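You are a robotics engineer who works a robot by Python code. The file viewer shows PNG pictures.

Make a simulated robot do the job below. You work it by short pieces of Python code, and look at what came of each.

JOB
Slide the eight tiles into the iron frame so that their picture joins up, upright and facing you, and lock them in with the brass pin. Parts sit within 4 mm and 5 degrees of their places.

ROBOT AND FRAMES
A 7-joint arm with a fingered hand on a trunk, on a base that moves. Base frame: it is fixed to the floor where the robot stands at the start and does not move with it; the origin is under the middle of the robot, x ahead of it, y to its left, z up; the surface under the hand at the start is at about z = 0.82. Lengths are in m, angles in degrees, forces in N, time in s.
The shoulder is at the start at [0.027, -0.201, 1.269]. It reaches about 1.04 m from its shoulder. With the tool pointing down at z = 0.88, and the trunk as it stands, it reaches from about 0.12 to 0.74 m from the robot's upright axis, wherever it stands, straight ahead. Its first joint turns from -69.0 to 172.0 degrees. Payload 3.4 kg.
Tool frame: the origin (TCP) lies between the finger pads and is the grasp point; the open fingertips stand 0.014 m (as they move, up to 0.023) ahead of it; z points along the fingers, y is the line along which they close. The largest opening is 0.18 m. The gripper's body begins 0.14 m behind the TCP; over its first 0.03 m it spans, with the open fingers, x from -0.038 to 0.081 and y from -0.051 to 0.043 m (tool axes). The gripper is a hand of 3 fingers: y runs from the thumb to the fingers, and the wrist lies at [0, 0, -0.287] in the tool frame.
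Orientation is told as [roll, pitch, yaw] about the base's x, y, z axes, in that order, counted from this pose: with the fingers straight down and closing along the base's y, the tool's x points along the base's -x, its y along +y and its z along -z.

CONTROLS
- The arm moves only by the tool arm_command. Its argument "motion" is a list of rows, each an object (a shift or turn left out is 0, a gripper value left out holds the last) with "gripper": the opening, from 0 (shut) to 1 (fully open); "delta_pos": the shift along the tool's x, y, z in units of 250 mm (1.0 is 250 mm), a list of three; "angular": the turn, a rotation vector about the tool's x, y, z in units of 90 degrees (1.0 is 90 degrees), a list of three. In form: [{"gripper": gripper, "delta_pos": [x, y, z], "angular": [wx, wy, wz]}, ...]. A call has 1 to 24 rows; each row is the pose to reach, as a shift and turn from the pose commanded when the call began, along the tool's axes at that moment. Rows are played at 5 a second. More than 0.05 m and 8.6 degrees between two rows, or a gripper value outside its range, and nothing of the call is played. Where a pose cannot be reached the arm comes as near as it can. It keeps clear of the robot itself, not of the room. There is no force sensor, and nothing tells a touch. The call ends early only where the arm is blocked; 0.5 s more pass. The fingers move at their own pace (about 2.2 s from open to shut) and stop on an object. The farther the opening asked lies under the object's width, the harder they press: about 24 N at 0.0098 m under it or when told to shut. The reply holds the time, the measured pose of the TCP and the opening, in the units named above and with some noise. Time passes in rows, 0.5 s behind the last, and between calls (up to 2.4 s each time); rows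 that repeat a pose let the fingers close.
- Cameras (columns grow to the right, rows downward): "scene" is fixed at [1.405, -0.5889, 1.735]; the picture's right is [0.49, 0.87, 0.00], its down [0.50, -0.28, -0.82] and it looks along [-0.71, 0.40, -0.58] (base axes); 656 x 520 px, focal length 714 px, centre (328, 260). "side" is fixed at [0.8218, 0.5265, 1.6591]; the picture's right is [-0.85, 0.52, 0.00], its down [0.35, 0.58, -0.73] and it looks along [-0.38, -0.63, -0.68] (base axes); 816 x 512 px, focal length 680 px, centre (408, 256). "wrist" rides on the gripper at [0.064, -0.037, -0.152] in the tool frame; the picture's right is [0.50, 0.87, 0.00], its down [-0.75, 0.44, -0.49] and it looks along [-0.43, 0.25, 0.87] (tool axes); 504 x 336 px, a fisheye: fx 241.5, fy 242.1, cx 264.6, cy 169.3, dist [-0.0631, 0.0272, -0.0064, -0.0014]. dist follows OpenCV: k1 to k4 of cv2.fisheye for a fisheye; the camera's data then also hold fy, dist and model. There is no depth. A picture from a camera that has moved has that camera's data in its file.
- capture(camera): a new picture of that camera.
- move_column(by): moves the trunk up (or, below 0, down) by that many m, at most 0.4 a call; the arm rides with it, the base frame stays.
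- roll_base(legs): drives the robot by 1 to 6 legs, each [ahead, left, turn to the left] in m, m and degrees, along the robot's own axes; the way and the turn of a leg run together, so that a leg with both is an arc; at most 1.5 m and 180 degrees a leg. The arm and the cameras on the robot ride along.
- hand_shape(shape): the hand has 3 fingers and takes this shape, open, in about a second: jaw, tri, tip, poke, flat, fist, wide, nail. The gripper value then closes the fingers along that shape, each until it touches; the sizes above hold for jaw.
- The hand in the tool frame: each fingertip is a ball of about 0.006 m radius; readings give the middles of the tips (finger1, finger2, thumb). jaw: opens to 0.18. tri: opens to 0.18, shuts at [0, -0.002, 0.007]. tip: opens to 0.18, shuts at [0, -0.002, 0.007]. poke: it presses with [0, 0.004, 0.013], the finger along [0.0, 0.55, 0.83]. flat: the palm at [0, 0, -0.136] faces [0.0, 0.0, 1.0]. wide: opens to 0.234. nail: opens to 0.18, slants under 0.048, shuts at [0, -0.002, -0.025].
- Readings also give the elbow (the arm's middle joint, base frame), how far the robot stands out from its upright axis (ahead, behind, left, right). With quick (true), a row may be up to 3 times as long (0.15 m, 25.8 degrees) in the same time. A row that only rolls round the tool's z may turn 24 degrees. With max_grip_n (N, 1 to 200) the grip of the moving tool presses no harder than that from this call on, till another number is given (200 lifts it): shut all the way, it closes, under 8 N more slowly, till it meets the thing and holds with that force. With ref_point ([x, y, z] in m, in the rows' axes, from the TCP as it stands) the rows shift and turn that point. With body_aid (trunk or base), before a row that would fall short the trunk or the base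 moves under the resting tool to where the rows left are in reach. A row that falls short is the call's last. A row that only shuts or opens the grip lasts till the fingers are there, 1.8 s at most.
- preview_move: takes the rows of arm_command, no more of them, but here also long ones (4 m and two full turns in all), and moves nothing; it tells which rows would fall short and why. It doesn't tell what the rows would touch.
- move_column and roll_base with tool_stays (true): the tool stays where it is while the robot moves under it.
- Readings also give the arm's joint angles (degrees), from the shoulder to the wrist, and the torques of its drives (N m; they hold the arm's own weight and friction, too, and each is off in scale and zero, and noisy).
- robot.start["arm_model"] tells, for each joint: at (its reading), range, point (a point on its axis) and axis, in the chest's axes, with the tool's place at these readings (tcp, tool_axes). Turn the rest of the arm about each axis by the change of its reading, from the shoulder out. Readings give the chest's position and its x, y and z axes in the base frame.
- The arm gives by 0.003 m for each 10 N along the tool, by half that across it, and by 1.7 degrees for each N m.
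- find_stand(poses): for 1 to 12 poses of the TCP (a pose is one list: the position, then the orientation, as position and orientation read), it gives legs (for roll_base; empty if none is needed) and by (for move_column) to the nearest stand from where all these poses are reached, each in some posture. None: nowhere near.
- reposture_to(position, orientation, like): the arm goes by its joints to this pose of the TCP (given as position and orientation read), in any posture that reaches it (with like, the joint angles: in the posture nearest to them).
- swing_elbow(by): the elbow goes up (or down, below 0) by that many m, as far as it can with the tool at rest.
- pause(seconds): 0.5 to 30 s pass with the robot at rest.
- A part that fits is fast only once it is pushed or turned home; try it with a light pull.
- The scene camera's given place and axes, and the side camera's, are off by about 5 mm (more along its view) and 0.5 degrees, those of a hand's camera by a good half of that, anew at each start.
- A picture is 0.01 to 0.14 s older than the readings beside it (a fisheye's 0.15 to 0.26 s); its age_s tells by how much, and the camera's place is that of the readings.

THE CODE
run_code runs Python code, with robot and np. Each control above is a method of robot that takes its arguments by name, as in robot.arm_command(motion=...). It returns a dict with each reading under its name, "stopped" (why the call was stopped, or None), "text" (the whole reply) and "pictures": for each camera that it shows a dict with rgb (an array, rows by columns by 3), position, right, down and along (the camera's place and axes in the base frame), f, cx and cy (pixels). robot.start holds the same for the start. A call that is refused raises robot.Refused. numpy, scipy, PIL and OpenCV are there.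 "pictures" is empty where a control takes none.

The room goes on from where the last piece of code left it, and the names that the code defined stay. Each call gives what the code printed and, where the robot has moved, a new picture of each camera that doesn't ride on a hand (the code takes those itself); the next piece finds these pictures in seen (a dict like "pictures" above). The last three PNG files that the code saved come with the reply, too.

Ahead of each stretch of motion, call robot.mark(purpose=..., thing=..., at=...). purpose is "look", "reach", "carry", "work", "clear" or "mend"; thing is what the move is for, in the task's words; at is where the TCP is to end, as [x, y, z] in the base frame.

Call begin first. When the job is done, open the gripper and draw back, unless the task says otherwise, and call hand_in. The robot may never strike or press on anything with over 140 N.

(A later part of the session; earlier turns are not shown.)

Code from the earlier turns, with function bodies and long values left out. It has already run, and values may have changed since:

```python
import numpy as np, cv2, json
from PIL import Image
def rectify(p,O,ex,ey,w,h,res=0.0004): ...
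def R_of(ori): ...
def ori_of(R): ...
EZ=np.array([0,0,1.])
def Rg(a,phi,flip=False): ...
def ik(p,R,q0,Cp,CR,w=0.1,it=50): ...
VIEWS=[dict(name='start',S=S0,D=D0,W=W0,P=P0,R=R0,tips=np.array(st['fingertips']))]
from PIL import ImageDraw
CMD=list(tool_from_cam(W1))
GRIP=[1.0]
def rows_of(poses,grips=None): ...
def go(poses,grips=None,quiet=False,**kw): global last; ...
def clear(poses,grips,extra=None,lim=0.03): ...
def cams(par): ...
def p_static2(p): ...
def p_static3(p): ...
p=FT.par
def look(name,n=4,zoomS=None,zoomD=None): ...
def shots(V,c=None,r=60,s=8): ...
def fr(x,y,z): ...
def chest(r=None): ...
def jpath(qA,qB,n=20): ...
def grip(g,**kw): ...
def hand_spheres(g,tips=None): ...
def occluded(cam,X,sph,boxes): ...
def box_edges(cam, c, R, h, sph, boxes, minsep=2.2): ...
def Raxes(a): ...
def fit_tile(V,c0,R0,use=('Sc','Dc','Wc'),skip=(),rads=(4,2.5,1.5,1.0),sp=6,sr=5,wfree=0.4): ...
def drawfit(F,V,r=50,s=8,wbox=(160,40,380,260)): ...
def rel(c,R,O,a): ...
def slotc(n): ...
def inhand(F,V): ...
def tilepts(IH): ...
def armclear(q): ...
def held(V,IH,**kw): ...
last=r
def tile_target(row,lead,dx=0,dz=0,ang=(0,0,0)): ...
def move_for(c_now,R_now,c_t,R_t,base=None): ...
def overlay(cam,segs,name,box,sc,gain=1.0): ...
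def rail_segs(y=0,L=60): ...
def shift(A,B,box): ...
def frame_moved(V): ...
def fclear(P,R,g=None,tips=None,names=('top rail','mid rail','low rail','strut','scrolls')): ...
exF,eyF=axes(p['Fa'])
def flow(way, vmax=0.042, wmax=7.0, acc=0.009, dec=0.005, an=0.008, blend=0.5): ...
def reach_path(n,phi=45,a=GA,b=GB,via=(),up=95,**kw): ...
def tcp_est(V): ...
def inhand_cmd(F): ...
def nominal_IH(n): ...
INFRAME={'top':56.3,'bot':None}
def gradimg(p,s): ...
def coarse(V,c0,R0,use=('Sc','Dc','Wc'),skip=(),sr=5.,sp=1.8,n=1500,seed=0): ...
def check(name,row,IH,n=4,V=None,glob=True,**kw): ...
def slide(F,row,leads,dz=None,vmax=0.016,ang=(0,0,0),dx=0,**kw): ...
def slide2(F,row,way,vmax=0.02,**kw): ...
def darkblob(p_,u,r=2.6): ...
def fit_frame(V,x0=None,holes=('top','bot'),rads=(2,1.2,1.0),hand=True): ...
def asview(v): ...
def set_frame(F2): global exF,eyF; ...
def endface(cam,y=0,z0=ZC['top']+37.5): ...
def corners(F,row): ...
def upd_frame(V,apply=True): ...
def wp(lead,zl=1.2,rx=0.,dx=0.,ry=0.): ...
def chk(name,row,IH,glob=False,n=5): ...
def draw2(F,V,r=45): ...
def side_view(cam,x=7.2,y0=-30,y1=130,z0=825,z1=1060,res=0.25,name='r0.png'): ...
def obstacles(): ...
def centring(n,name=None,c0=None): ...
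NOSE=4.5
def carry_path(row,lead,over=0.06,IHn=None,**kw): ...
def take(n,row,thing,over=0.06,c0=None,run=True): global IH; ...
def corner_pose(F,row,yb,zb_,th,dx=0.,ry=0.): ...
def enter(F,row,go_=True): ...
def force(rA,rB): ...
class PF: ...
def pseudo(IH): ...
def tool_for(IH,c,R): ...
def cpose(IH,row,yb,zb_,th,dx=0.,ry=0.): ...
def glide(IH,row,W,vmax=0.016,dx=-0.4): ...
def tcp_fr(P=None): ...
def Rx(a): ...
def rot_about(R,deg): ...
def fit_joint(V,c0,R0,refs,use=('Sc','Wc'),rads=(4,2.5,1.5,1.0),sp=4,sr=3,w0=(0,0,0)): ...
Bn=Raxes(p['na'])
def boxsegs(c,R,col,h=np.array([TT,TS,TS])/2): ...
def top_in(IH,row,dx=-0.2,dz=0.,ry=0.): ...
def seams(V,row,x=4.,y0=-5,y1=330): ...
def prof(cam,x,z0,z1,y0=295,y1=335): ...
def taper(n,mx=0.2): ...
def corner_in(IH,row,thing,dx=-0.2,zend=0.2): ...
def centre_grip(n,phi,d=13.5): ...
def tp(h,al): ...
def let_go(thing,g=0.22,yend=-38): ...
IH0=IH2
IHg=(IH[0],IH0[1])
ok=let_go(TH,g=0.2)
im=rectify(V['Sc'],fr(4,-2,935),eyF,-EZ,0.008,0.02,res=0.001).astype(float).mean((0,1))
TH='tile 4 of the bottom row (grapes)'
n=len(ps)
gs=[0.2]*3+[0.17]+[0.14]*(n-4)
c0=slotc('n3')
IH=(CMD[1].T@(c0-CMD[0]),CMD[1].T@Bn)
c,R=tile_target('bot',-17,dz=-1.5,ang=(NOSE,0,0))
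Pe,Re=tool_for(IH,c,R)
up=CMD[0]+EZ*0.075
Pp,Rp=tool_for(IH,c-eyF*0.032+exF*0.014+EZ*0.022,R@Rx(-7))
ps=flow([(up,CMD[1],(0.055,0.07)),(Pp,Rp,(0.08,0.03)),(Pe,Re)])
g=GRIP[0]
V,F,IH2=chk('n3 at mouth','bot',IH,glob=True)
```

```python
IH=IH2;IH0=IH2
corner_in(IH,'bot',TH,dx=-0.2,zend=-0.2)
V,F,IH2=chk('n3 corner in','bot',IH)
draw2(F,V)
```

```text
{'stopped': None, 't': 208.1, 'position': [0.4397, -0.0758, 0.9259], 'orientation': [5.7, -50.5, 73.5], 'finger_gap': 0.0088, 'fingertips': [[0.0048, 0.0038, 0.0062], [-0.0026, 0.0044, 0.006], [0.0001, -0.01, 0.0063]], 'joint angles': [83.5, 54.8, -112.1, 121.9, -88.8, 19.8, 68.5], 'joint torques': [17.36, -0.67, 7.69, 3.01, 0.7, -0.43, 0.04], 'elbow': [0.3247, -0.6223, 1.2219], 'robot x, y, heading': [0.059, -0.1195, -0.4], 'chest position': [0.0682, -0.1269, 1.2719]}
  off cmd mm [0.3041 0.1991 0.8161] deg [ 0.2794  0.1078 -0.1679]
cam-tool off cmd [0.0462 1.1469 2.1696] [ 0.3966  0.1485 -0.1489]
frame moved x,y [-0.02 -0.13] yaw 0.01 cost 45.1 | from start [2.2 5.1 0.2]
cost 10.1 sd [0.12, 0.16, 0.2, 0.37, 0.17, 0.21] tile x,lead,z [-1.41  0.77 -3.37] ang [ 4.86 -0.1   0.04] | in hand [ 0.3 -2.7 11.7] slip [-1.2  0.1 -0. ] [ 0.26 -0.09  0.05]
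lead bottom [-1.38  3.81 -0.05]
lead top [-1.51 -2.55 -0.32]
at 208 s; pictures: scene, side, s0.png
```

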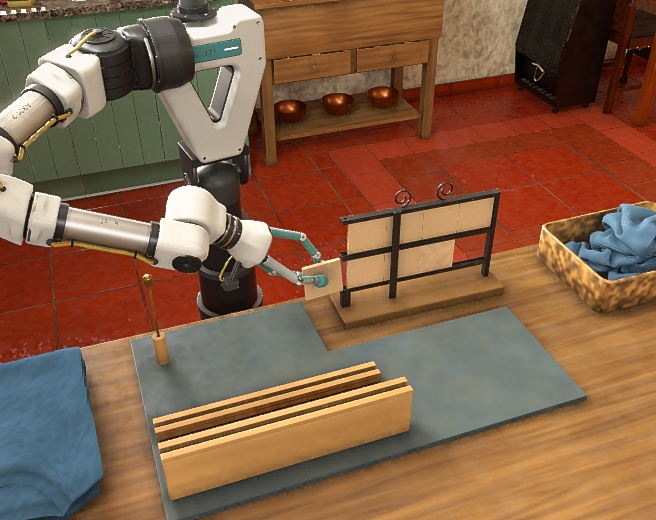

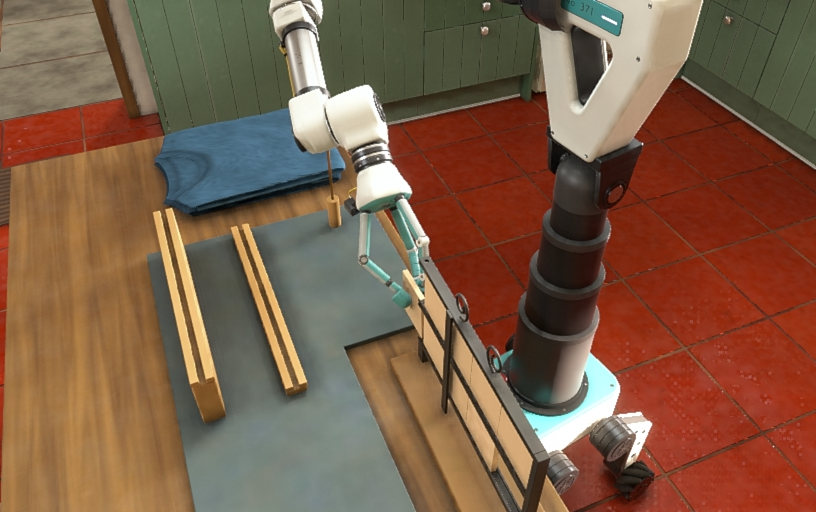

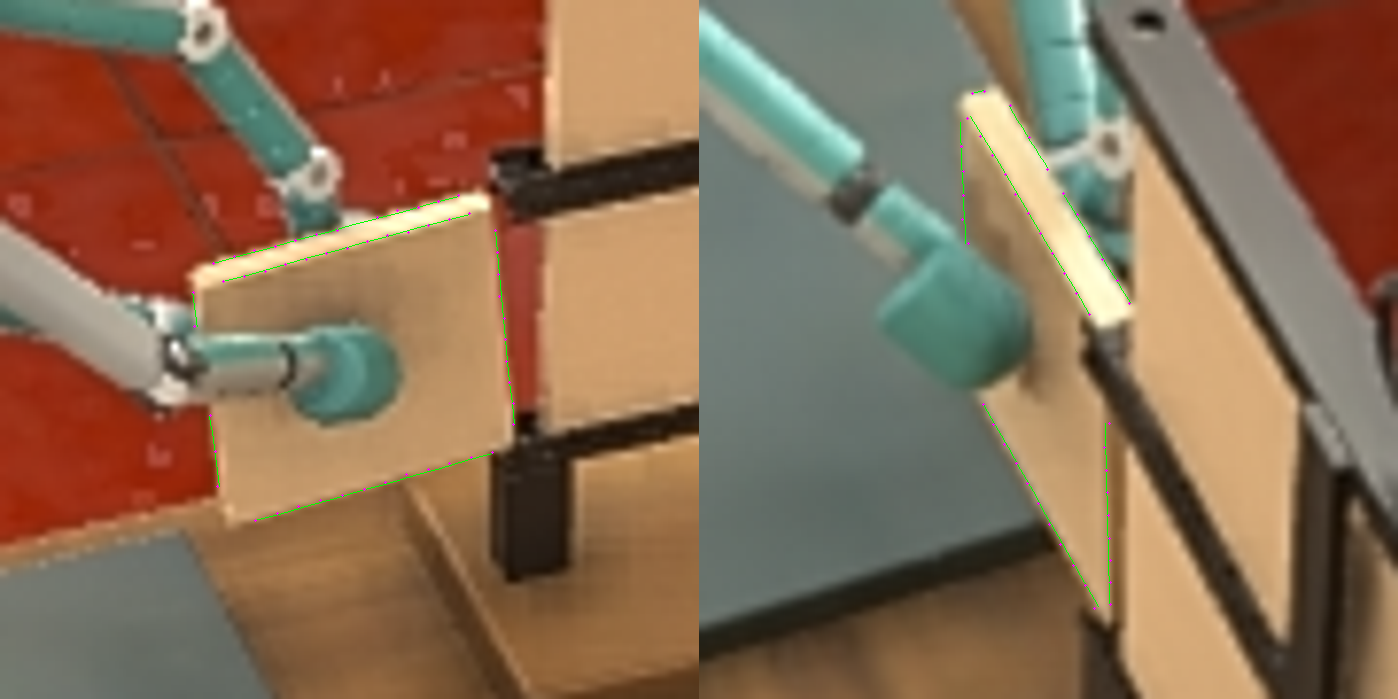

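```python
IH=IH2
W=[(3.8,-0.4,4.7),(3.9,-0.7,4.3),(4.2,-0.8,3.7),(5.5,-0.8,3.2),(8,-0.7,3.0),(10.5,-0.5,2.8)]
go([cpose(IH,'bot',y,z,th,dx=-0.1) for y,z,th in W],0.0)
V,F,IH2=chk('n3 both in','bot',IH)
draw2(F,V)
IHg=(IH[0],IH0[1])
ps=glide(IHg,'bot',[(14,0.1,1.5,-0.5),(22,0.3,0.3,-1.4),(34,0.4,-0.3,-2.5),(46,0.4,-0.3,-3.1),(85,0.4,-0.3,-3.1)],dx=-0.8)
clear(ps,0.0,lim=0.02)
```

```text
{'stopped': None, 't': 209.9, 'position': [0.4424, -0.068, 0.9254], 'orientation': [5.5, -48.2, 73.7], 'finger_gap': 0.0088, 'fingertips': [[0.0048, 0.0038, 0.0062], [-0.0026, 0.0044, 0.006], [0.0001, -0.01, 0.0063]], 'joint angles': [87.3, 51.8, -113.1, 122.1, -92.4, 22.2, 76.4], 'joint torques': [17.01, -1.18, 7.47, 2.53, 0.81, -0.42, -0.01], 'elbow': [0.3458, -0.6078, 1.2373], 'robot x, y, heading': [0.059, -0.1195, -0.4], 'chest position': [0.0698, -0.1265, 1.2691]}
  off cmd mm [ 0.1751  0.1567 -0.9916] deg [ 0.0453  0.1476 -0.0856]
cam-tool off cmd [-2.5899  0.125   1.0122] [0.034  0.2147 0.007 ]
frame moved x,y [0.01 0.03] yaw -0.0 cost 47.5 | from start [2.3 5.3 0.2]
cost 15.3 sd [0.12, 0.16, 0.2, 0.38, 0.17, 0.22] tile x,lead,z [-0.93  8.44 -2.49] ang [ 4.73 -0.14 -0.27] | in hand [ 0.6 -1.9 11.6] slip [-0.8 -0.3 -0.1] [ 1.93 -0.15 -0.26]
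lead bottom [-0.66 11.4   0.72]
lead top [-0.87  5.22  0.47]
rows 8 clearance: {('mid rail', 'finger'): (np.float64(-0.5), 4), ('tiles bot', 'finger'): (np.float64(-6.1), 6), ('tiles top', 'finger'): (np.float64(6.5), 5), ('top rail', 'finger'): (np.float64(12.1), 7)}
at 210 s; pictures: scene, side, s0.png
```

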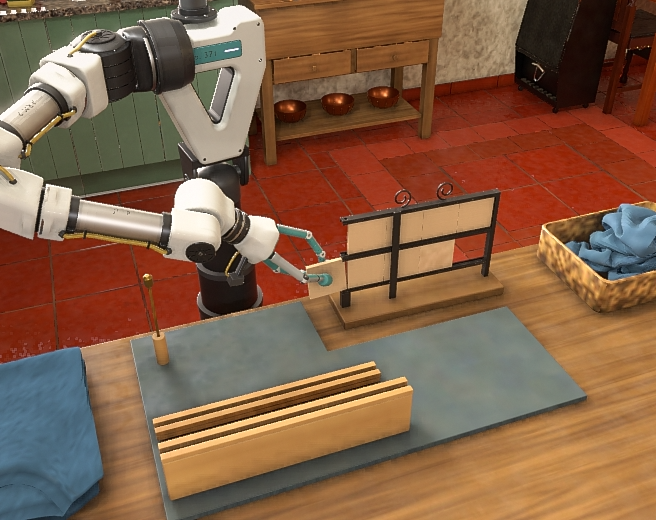

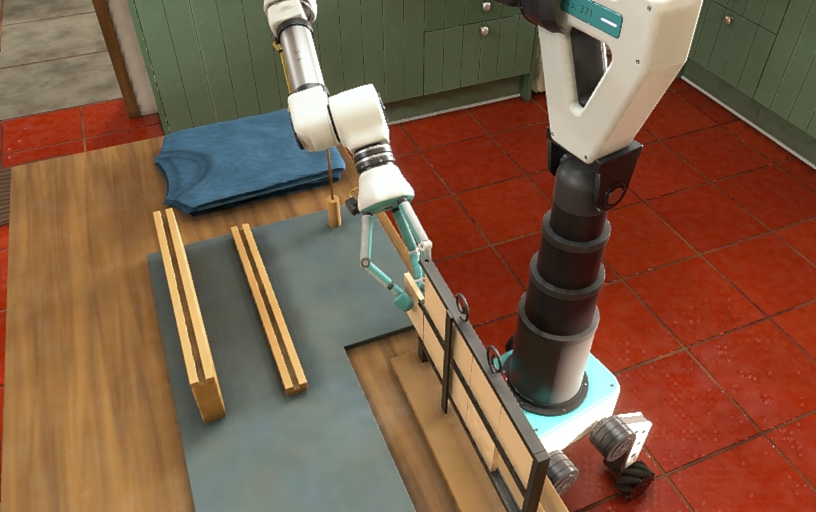

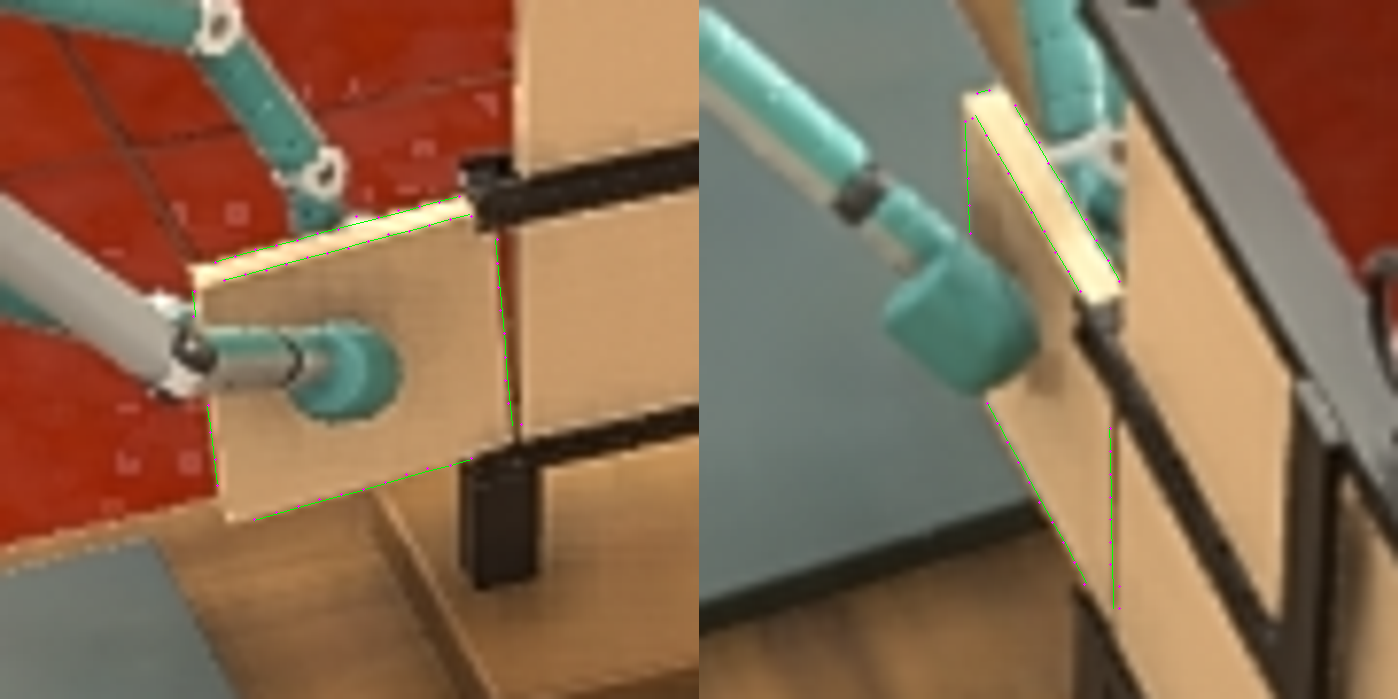

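```python
go(ps,0.0)
V=look('n3 85',6);upd_frame(V);side_view(V['Sc'],x=4,y1=340,z0=860,res=0.3)
def lead_edge(V,z0,z1):
    ys,pr=prof(V['Sc'],4,z0,z1);g=pr[:,1];hi=np.median(g[:30]);lo=g[60:100].min();i=np.argmax(g<(hi+lo)/2);return round(float(ys[i]),2)
print('lead edge top',lead_edge(V,975,1030),'bottom',lead_edge(V,895,945))
```

```text
{'stopped': None, 't': 211.8, 'position': [0.4552, 0.0065, 0.9291], 'orientation': [0.8, -45.4, 77.2], 'finger_gap': 0.0091, 'fingertips': [[0.0048, 0.0041, 0.0047], [-0.0026, 0.0044, 0.006], [0.0001, -0.01, 0.0063]], 'joint angles': [88.4, 37.0, -107.0, 119.2, -109.8, 30.1, 101.7], 'joint torques': [19.37, -2.19, 8.64, 2.83, 0.66, -0.57, 0.04], 'elbow': [0.4099, -0.527, 1.2419], 'robot x, y, heading': [0.059, -0.1194, -0.4], 'chest position': [0.0704, -0.1266, 1.2677]}
  off cmd mm [-0.18   -1.1122 -0.4693] deg [-0.0883  0.3458 -0.0053]
cam-tool off cmd [-0.1029 -1.5521  0.4776] [-0.0796  0.433   0.0798]
frame moved x,y [0.09 0.08] yaw -0.02 cost 20.6 | from start [2.4 5.3 0.2]
lead edge top 313.75 bottom 310.25
at 212 s; pictures: scene, side, r0.png
```

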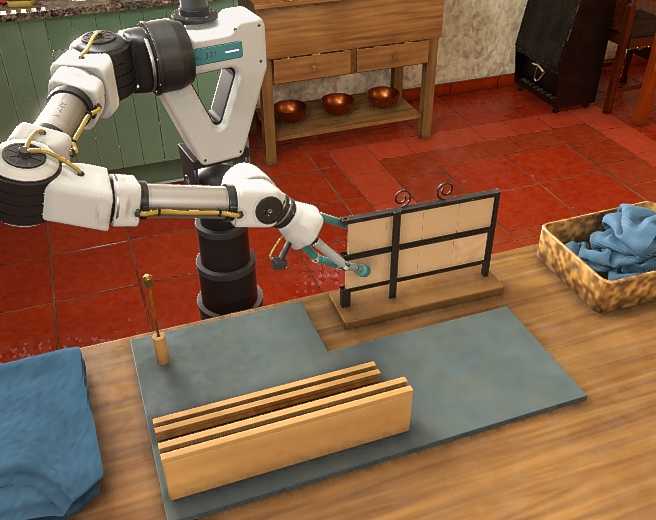

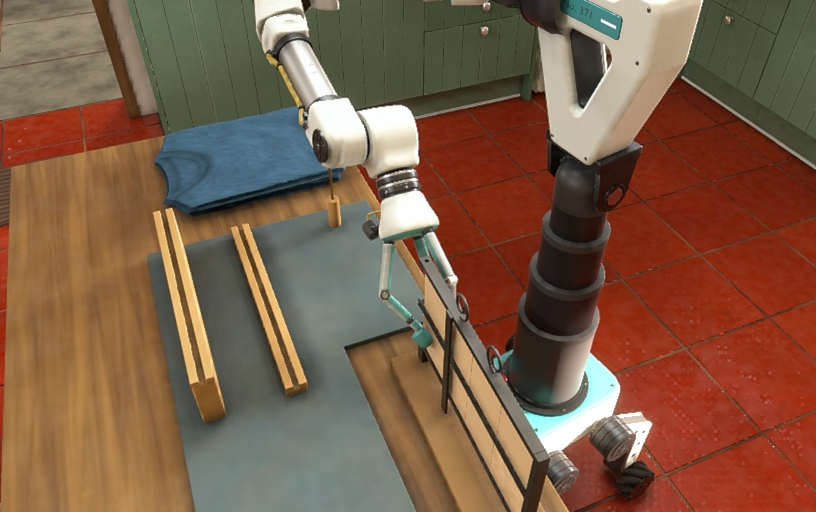

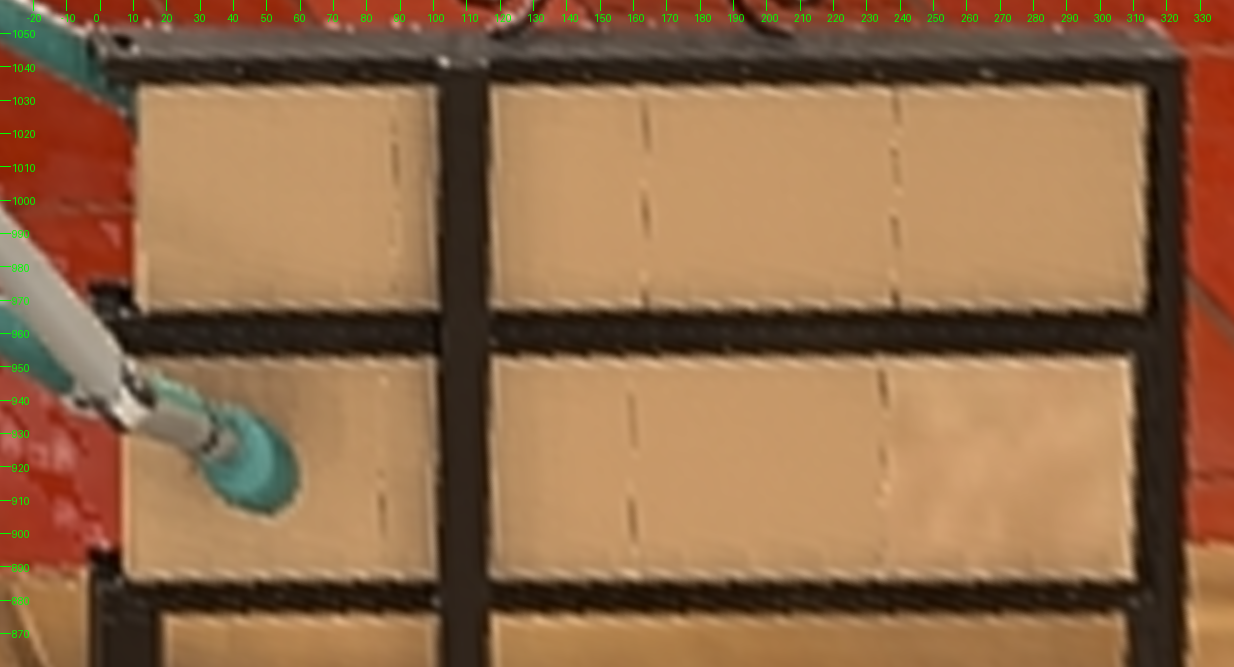

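```python
go(flow([cpose(IHg,'bot',89.8,0.4,-0.3,dx=-0.8,ry=-3.1)],vmax=0.003,acc=0.003,dec=0.002),0.0)
V=look('n3 home',6);upd_frame(V);side_view(V['Sc'],x=4,y1=340,z0=860,res=0.3)
print('lead edge top',lead_edge(V,975,1030),'bottom',lead_edge(V,895,945))
```

```text
{'stopped': None, 't': 212.5, 'position': [0.4558, 0.0102, 0.9289], 'orientation': [0.8, -45.4, 77.2], 'finger_gap': 0.0091, 'fingertips': [[0.0048, 0.0041, 0.0047], [-0.0026, 0.0044, 0.006], [0.0001, -0.01, 0.0063]], 'joint angles': [88.1, 36.3, -106.5, 118.8, -110.0, 30.4, 102.1], 'joint torques': [19.98, -2.74, 9.11, 2.38, 0.78, -0.88, 0.02], 'elbow': [0.4139, -0.5268, 1.2371], 'robot x, y, heading': [0.059, -0.1195, -0.4], 'chest position': [0.0703, -0.1268, 1.2677]}
  off cmd mm [-0.4729 -2.1284 -0.6693] deg [-0.0883  0.3458 -0.0053]
cam-tool off cmd [-1.3862 -1.3324 -0.5891] [-0.1385  0.3709  0.1   ]
frame moved x,y [0.07 0.14] yaw -0.01 cost 18.3 | from start [2.4 5.4 0.2]
lead edge top 313.75 bottom 314.25
at 213 s; pictures: scene, side, r0.png
```

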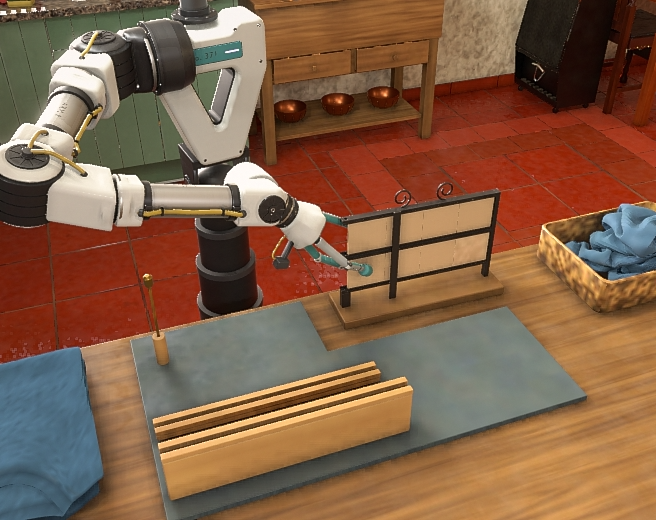

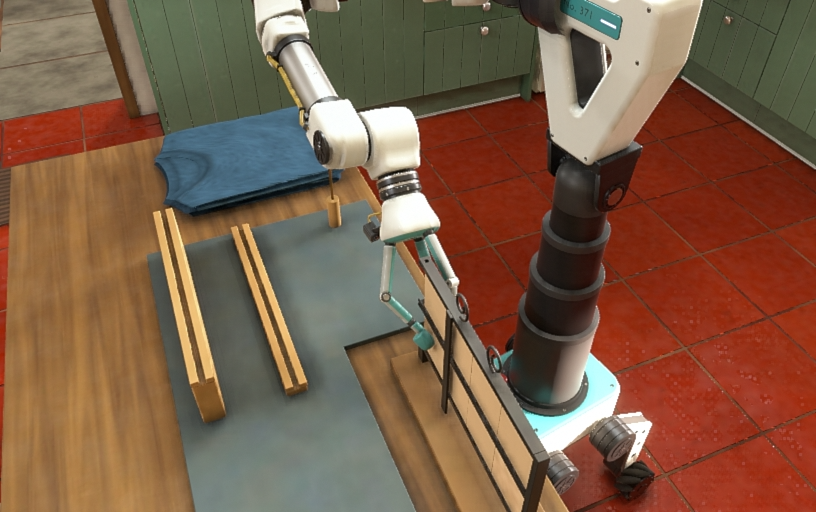

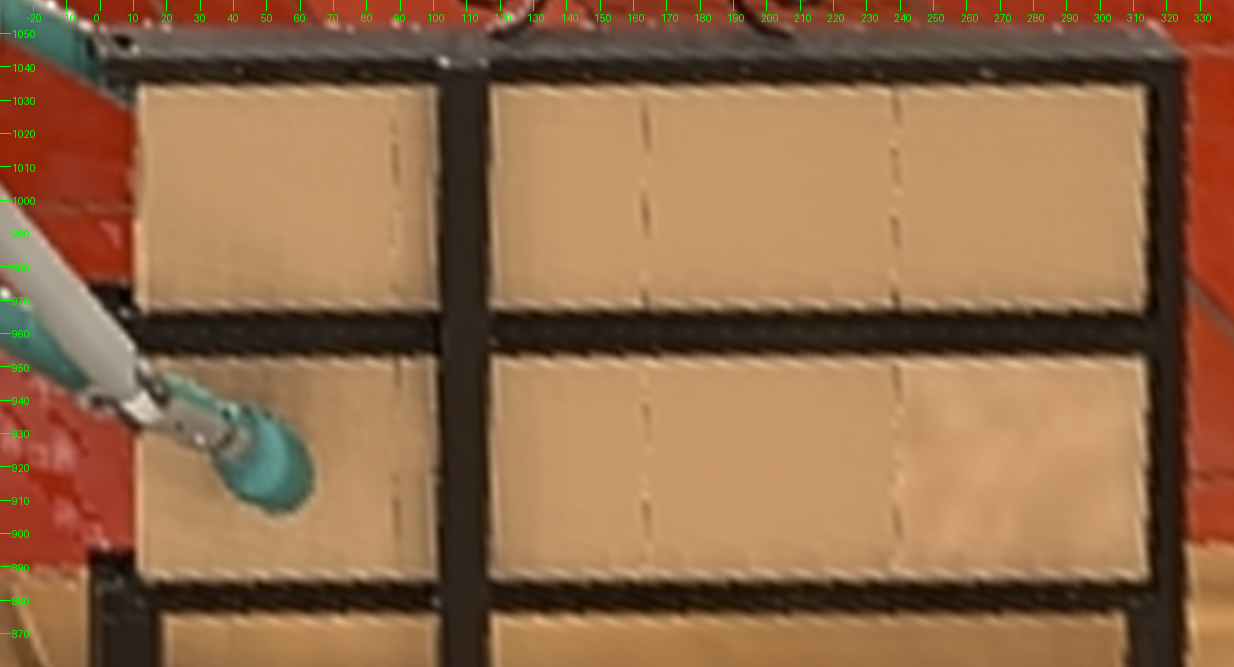

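```python
ok=let_go(TH,g=0.2)
INFRAME['bot']=89.
V=look('tiles done',8);upd_frame(V);side_view(V['Sc'],x=4,y1=340,z0=860,res=0.3)
print('lead edge top',lead_edge(V,975,1030),'bottom',lead_edge(V,895,945))
# best clear views of the pin
PINP=np.array([p['px'],p['py'],0])*1e-3
Vp=[v for v in VIEWS if v['name']=='at f2'][-1]
Vq=[v for v in VIEWS if v['name']=='n1 in groove'][-1]
ims=[]
for cam in (Vq['Sc'],Vq['Dc']):
    d=cam['position']-PINP;d[2]=0;d/=np.linalg.norm(d);e=np.cross(EZ,d)
    im=Image.fromarray(rectify(cam,PINP+EZ*1.04-e*0.03,e,-EZ,0.06,0.225,res=0.0002));dr=ImageDraw.Draw(im)
    for t in range(820,1040,10): dr.line([(0,(1040-t)*5),(12,(1040-t)*5)],fill=(0,255,0));dr.text((14,(1040-t)*5-5),str(t),fill=(0,255,0))
    ims.append(np.array(im))
Image.fromarray(np.hstack(ims)).save('s0.png')
```

```text
opened 0.0354 [[0.0195, 0.0115, 0.0069], [-0.0212, 0.012, 0.0072], [-0.0005, -0.0246, 0.0076]]
{'stopped': None, 't': 215.6, 'position': [0.4412, -0.0683, 0.9299], 'orientation': [0.7, -45.5, 77.3], 'finger_gap': 0.0354, 'fingertips': [[0.0195, 0.0115, 0.0069], [-0.0212, 0.012, 0.0072], [-0.0005, -0.0246, 0.0076]], 'joint angles': [90.0, 50.0, -112.5, 124.2, -102.1, 26.0, 87.3], 'joint torques': [18.22, -0.93, 7.16, 2.39, 0.76, -0.26, -0.05], 'elbow': [0.3564, -0.597, 1.2512], 'robot x, y, heading': [0.059, -0.1195, -0.4], 'chest position': [0.0671, -0.1258, 1.2697]}
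  off cmd mm [0.259  0.3542 0.3307] deg [-0.0063  0.2553  0.0237]
cam-tool off cmd [ 0.704  -0.7596  1.1861] [0.0357 0.3242 0.0246]
frame moved x,y [0.05 0.16] yaw -0.01 cost 61.7 | from start [2.3 5.4 0.2]
lead edge top 313.75 bottom 314.25
at 216 s; pictures: scene, side, r0.png, s0.png
```

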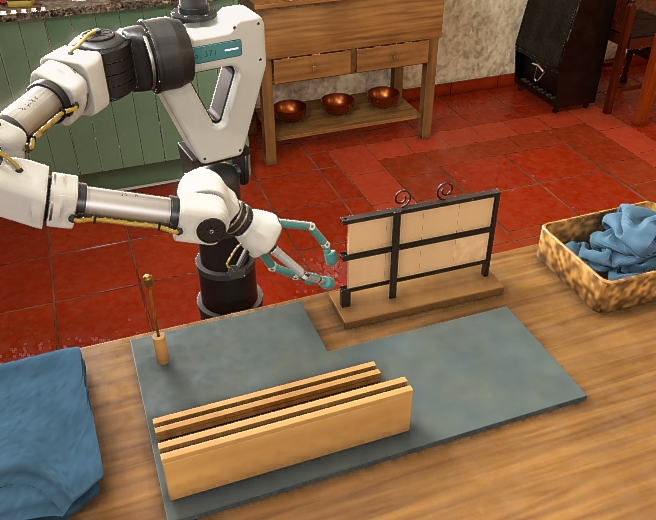

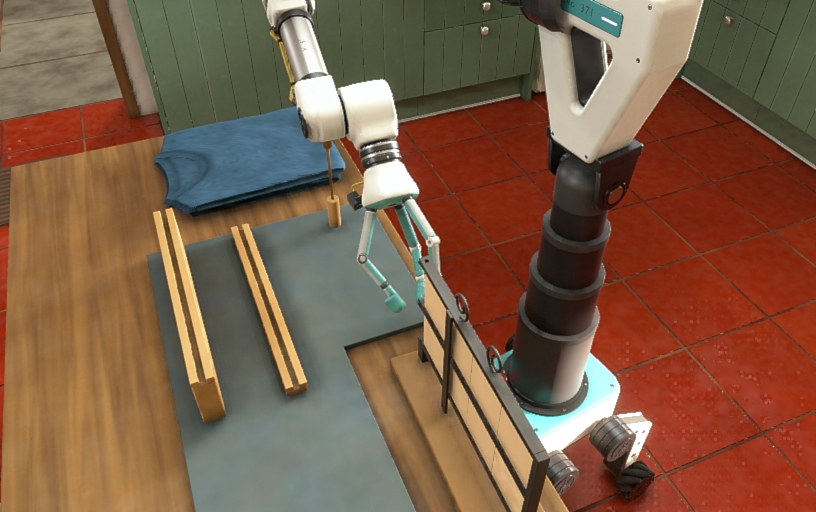

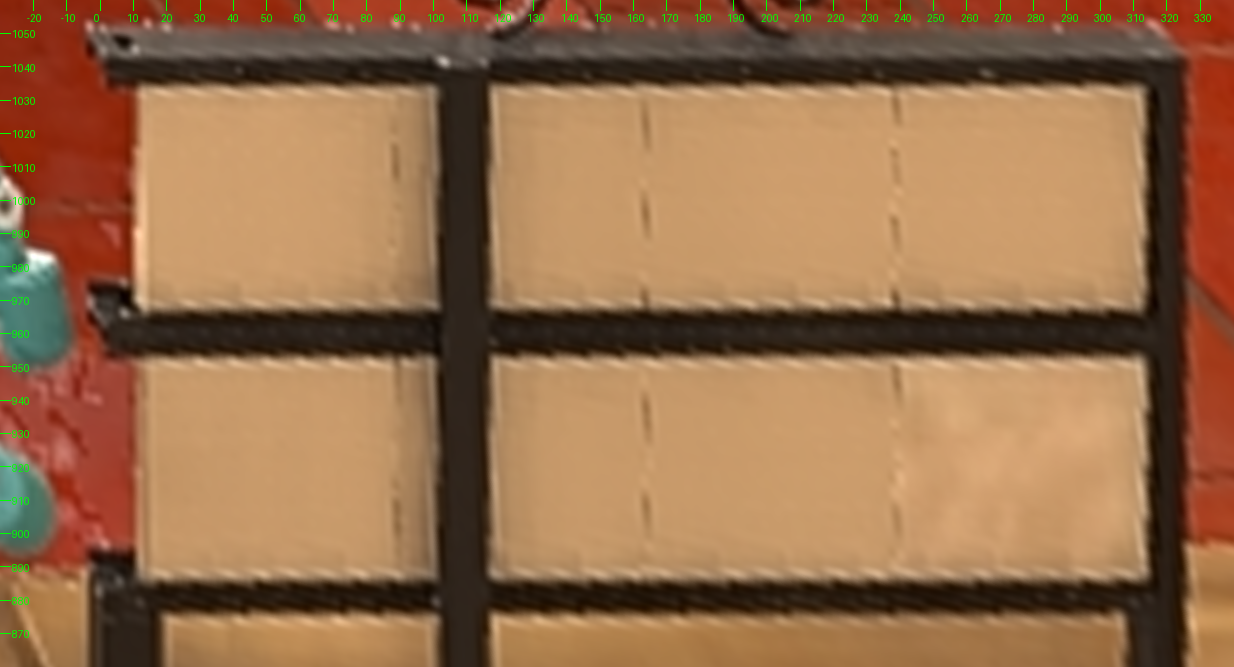

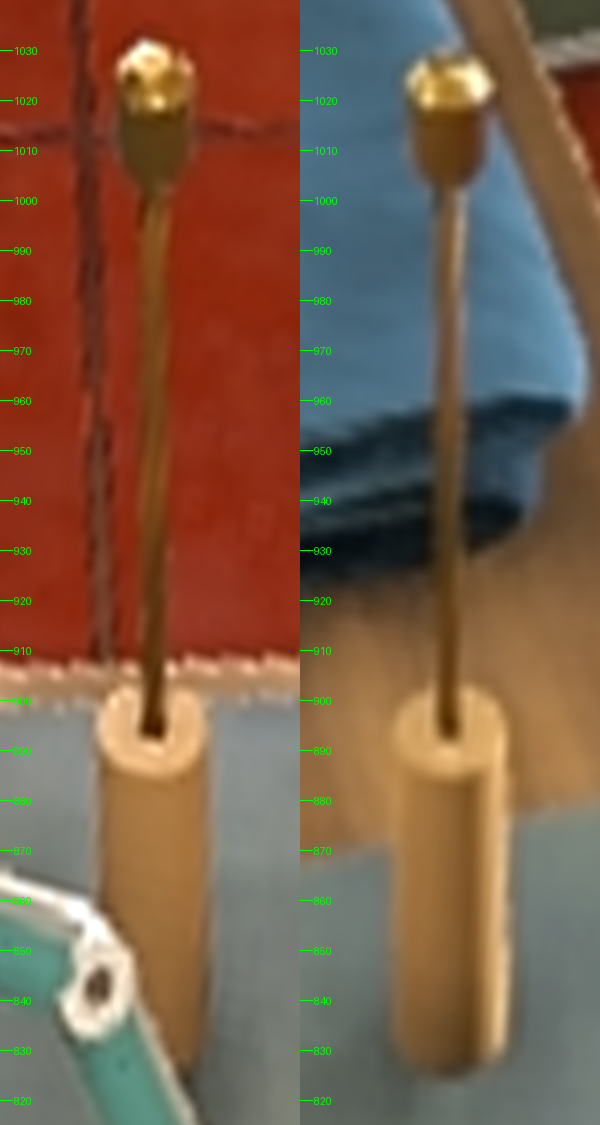

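```python
def Rdown(yaw):  # tool straight down; yaw as in the orientation readings
    return R_of([0,0,yaw])
print(ori_of(Rg(p['Fa'],0,True)))
HOLE=fr(0,p['hy'],p['zt']);print(HOLE)
Cp,CR=chest();q=np.array(last['joint angles'])
for yaw in (79.3,35,-10):
    qq=q.copy()
    for nm,P in (('over pin',PINP+EZ*1.07),('pin',PINP+EZ*1.0225),('pin up',PINP+EZ*1.10),('mid',(PINP+HOLE*[1,1,0])/2+EZ*1.22),('over hole',HOLE+EZ*0.195),('down',HOLE+EZ*0.016)):
        qq,e=ik(P,Rdown(yaw),qq,Cp,CR);print(yaw,nm,qq.round(0),round(e,4))
print(robot.find_stand(poses=[[*map(float,P),0,0,-10] for P in (PINP+EZ*1.0225,PINP+EZ*1.10,HOLE+EZ*0.2,HOLE+EZ*0.016)]))
```

```text
[ 0.      0.     79.2795]
[ 0.4532 -0.0239  1.045 ]
79.3 over pin [106.  73. -92. 123. -80.  98.  61.] 0.0
79.3 pin [ 94.  74. -87. 124. -86.  95.  61.] 0.0
79.3 pin up [102.  72. -83. 122. -78. 103.  61.] 0.0
79.3 mid [122.  40. -91. 108. -62. 100.  81.] 0.0
79.3 over hole [126.  13. -95.  88. -56.  94.  86.] 0.0
79.3 down [ 112.   13. -101.  100.  -71.   81.   93.] 0.0
35 over pin [105.  73. -91. 123. -80.  98. 105.] 0.0
35 pin [ 94.  74. -86. 124. -86.  95. 105.] 0.0
35 pin up [102.  72. -83. 122. -78. 103. 106.] 0.0
35 mid [124.  40. -94. 108. -61.  99. 124.] 0.0
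35 over hole [129.  13. -99.  89. -54.  92. 128.] 0.0
35 down [ 114.   13. -105.  100.  -69.   78.  137.] 0.0
-10 over pin [105.  73. -91. 123. -80.  98. 150.] 0.0
-10 pin [ 94.  74. -87. 124. -86.  95. 150.] 0.0
-10 pin up [103.  72. -84. 122. -78. 102. 151.] 0.0
-10 mid [129.  40. -99. 109. -59.  96. 167.] 0.0
-10 over hole [ 134.   12. -106.   89.  -48.   87.  170.] 0.0
-10 down [ 122.   11. -113.  100.  -62.   70.  178.] 0.0
{'stopped': None, 'text': 'legs: []\nby: 0.0', 'legs': [], 'by': 0.0, 'pictures': {}}
at 216 s; pictures: scene, side
```

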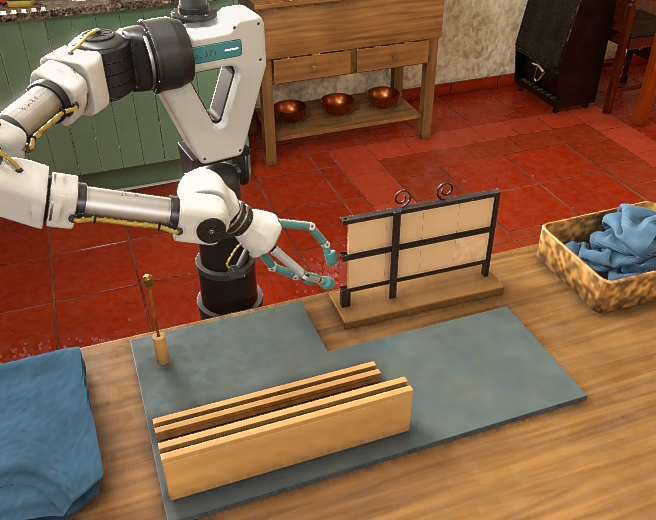

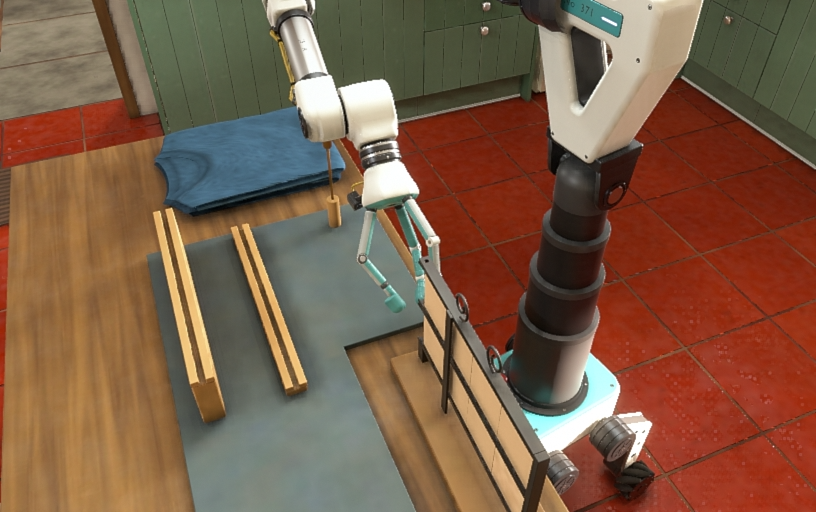

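```python
RP=Rdown(30)
PG=PINP+EZ*1.0225
ps=flow([(CMD[0]-eyF*0.025+EZ*0.07,CMD[1],(0.06,0.12)),(PINP+EZ*1.10,RP,(0.13,0.05)),(PG,RP)],dec=0.004)
clear(ps,0.2,lim=0.06)
full=ps[::2]+[ps[-1]]+[(PINP+EZ*1.095,RP),((PINP+HOLE*[1,1,0])/2+EZ*1.21,RP),(HOLE+EZ*0.2,RP),(HOLE+EZ*0.1,RP),(HOLE+EZ*0.016,RP)]
print(len(ps),robot.preview_move(motion=rows_of(full,None))['text'][:700])
for q_ in ps[::2]: print(q_[0].round(3),ori_of(q_[1]).round(0))
```

```text
rows 21 clearance: {('top rail', 'finger'): (np.float64(44.3), 3), ('mid rail', 'finger'): (np.float64(8.8), 0), ('low rail', 'finger'): (np.float64(49.4), 0), ('tiles top', 'finger'): (np.float64(24.5), 0), ('tiles bot', 'finger'): (np.float64(23.0), 0), ('pin', 'finger'): (np.float64(8.8), 19)}
21 every row is in reach
fingertips at the last pose, as now bent (base frame): [[0.43, -0.023, 1.054], [0.465, -0.003, 1.054], [0.465, -0.044, 1.054]]
[ 0.441 -0.071  0.936] [  0. -46.  78.]
[ 0.438 -0.087  0.971] [  1. -45.  76.]
[ 0.434 -0.13   1.009] [  3. -40.  70.]
[ 0.43  -0.192  1.033] [  5. -30.  59.]
[ 0.427 -0.25   1.053] [  5. -21.  50.]
[ 0.424 -0.299  1.07 ] [  4. -14.  43.]
[ 0.422 -0.339  1.081] [ 3. -7. 37.]
[ 0.42  -0.37   1.081] [ 1. -3. 33.]
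[ 0.419 -0.387  1.062] [ 0. -0. 30.]
[ 0.419 -0.389  1.034] [ 0.  0. 30.]
[ 0.419 -0.389  1.022] [ 0.  0. 30.]
at 216 s; pictures: scene, side
```

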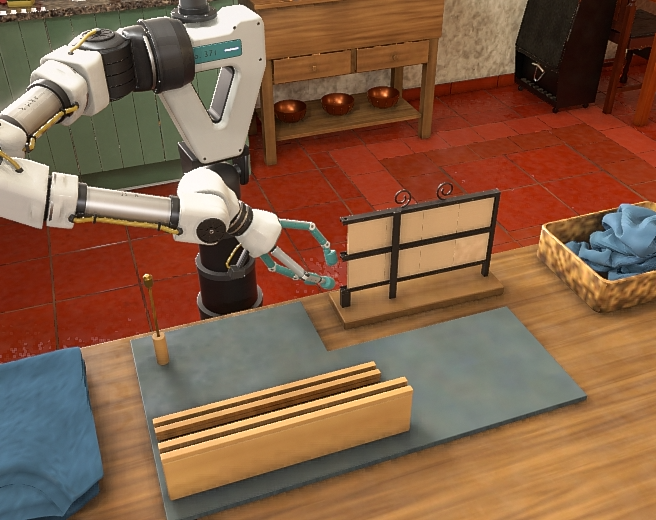

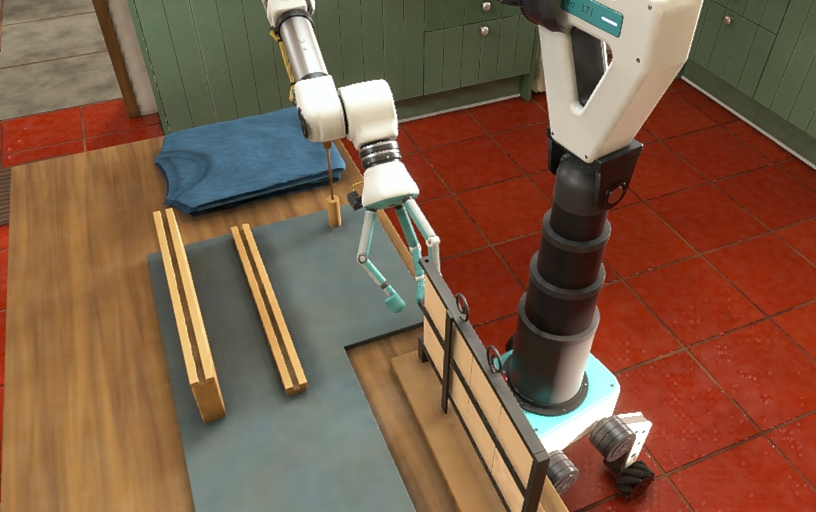

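```python
TH='brass pin'
robot.mark(purpose='reach',thing=TH,at=[float(x) for x in PG])
go(ps,0.2)
V=look('at pin',6)
shots(V,c=PINP+EZ*1.0,r=45,s=8)
print('knob in tool (cam pose)',V['Rt'].T@(PINP+EZ*1.0235-V['Pt'])*1e3)
th=np.linspace(0,2*np.pi,25);circ=lambda c,r:[c+r*np.array([np.cos(t),np.sin(t),0]) for t in th]
segs=[(circ(PINP+EZ*1.0235,0.008),(0,255,0)),(circ(PINP+EZ*1.006,0.008),(0,255,0)),(circ(PINP+EZ*0.8936,0.011),(0,255,255))]
overlay(V['Wc'],segs,'w0.png',(180,80,340,220),7)
```

```text
{'stopped': None, 't': 220.1, 'position': [0.4178, -0.3877, 1.0232], 'orientation': [0.2, 0.2, 29.8], 'finger_gap': 0.0354, 'fingertips': [[0.0212, 0.0129, 0.0074], [-0.0212, 0.012, 0.0072], [-0.0005, -0.0246, 0.0076]], 'joint angles': [119.1, 72.0, -114.3, 125.3, -82.0, 87.3, 111.3], 'joint torques': [12.85, -7.3, 7.36, -0.68, 0.65, 0.16, -0.01], 'elbow': [0.2183, -0.6811, 1.3258], 'robot x, y, heading': [0.059, -0.1195, -0.4], 'chest position': [0.0692, -0.1269, 1.2698]}
  off cmd mm [-0.796   1.1277  0.7   ] deg [ 0.0737  0.2731 -0.2003]
cam-tool off cmd [-0.9612  1.0771  1.1832] [ 0.1443  0.1221 -0.1187]
knob in tool (cam pose) [-0.2969 -1.4133  0.1784]
at 220 s; pictures: scene, side, s0.png, d0.png, w0.png
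```

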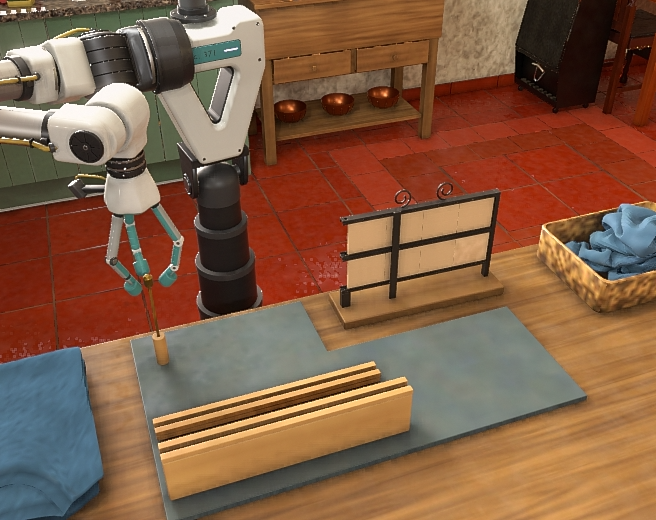

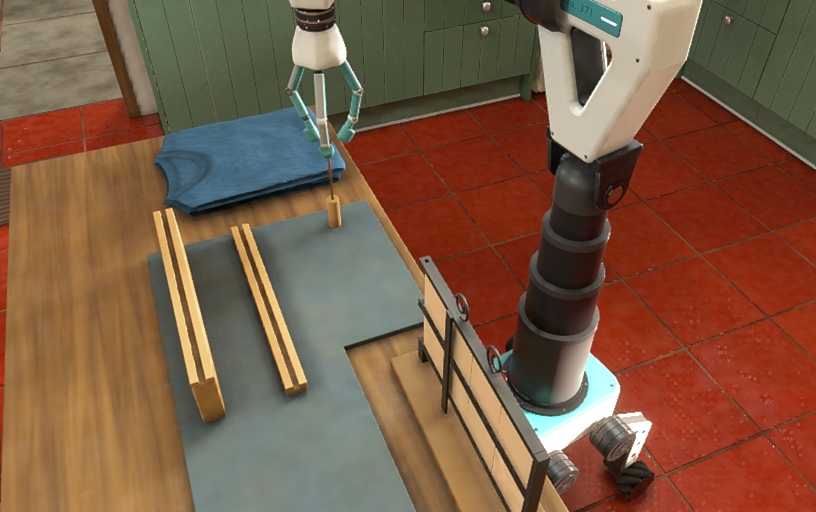

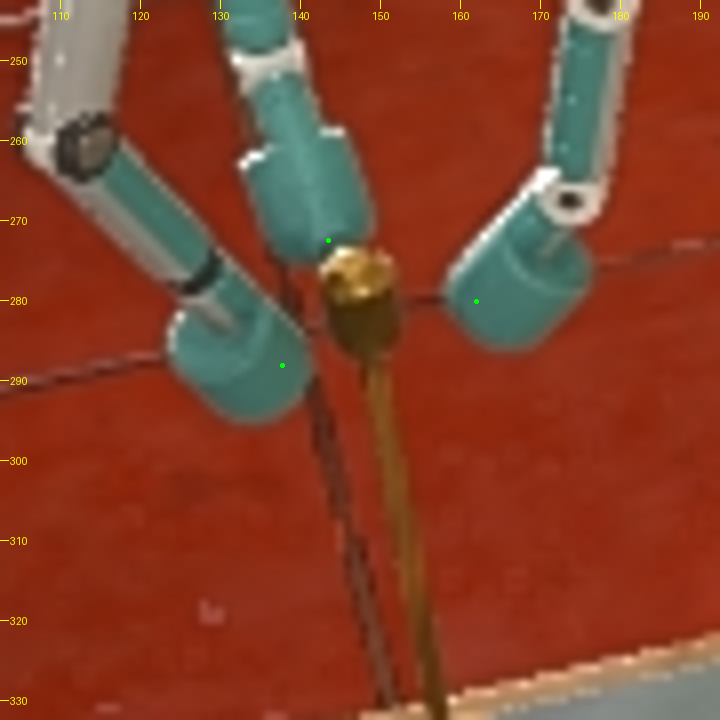

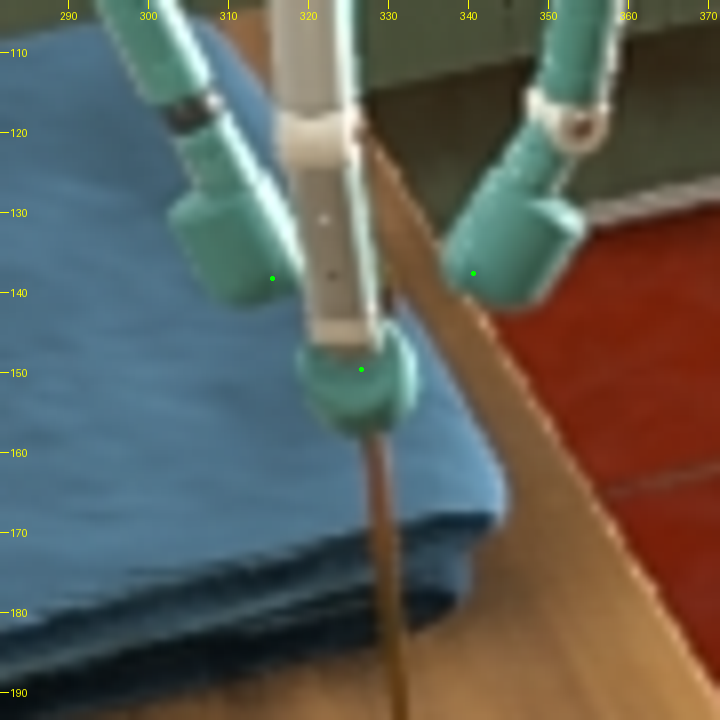

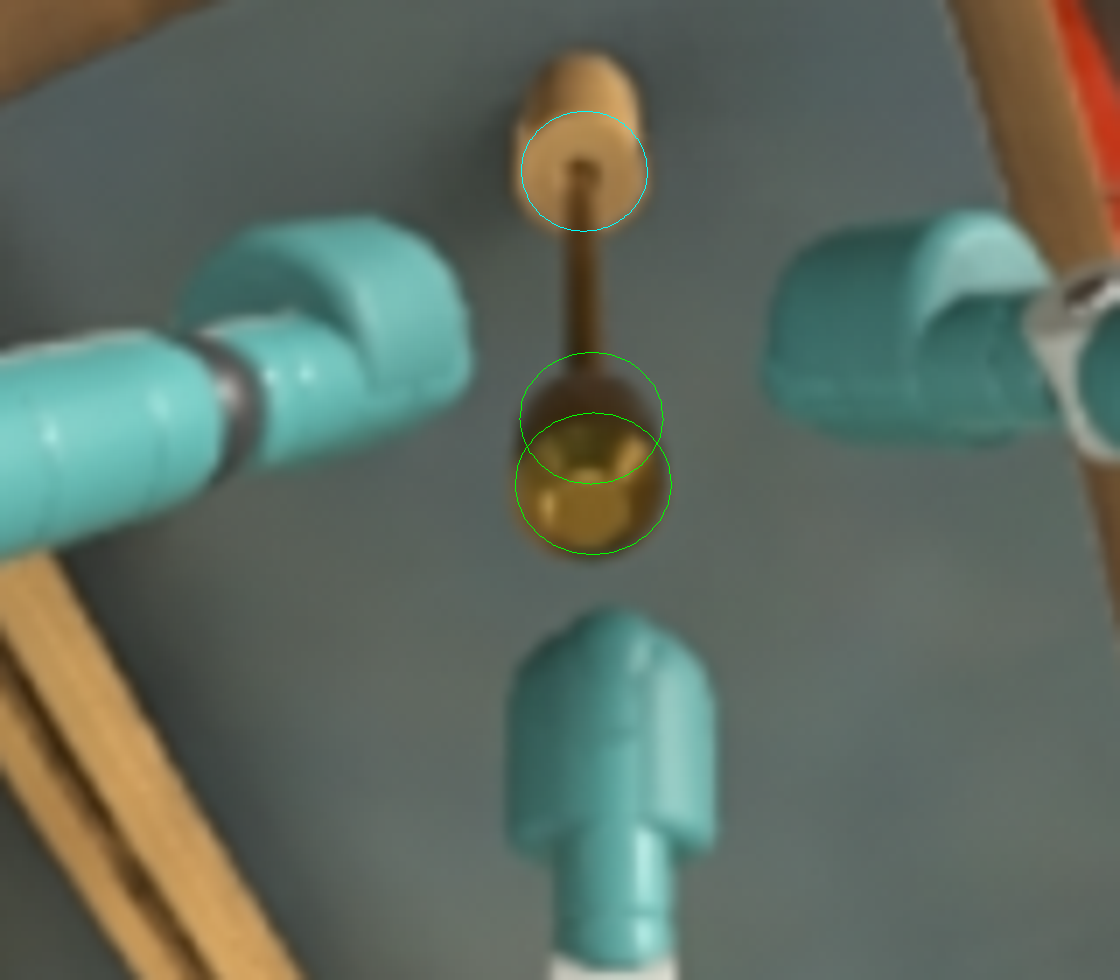

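```python
tw=V['Pt']+V['tips']@V['Rt'].T
def ball(cam,c,r):
    d=cam['position']-c;d/=np.linalg.norm(d);a=np.cross(d,EZ+0.01);a/=np.linalg.norm(a);b=np.cross(d,a);return [c+r*(a*np.cos(t)+b*np.sin(t)) for t in th]
segs=[(ball(V['Wc'],t,0.006),(255,0,255)) for t in tw]+[(circ(PINP+EZ*1.016,0.008),(0,255,0)),(circ(tw.mean(0),0.008),(255,255,0))]
overlay(V['Wc'],segs,'w0.png',(215,95,315,195),10)
print((tw.mean(0)-PINP)*1e3, V['Rt'].T@(tw.mean(0)-PINP-EZ*1.016)*1e3)
```

```text
[  -0.8822    1.2655 1016.2835] [ 0.1347  1.5377 -0.2784]
at 220 s; pictures: w0.png
```

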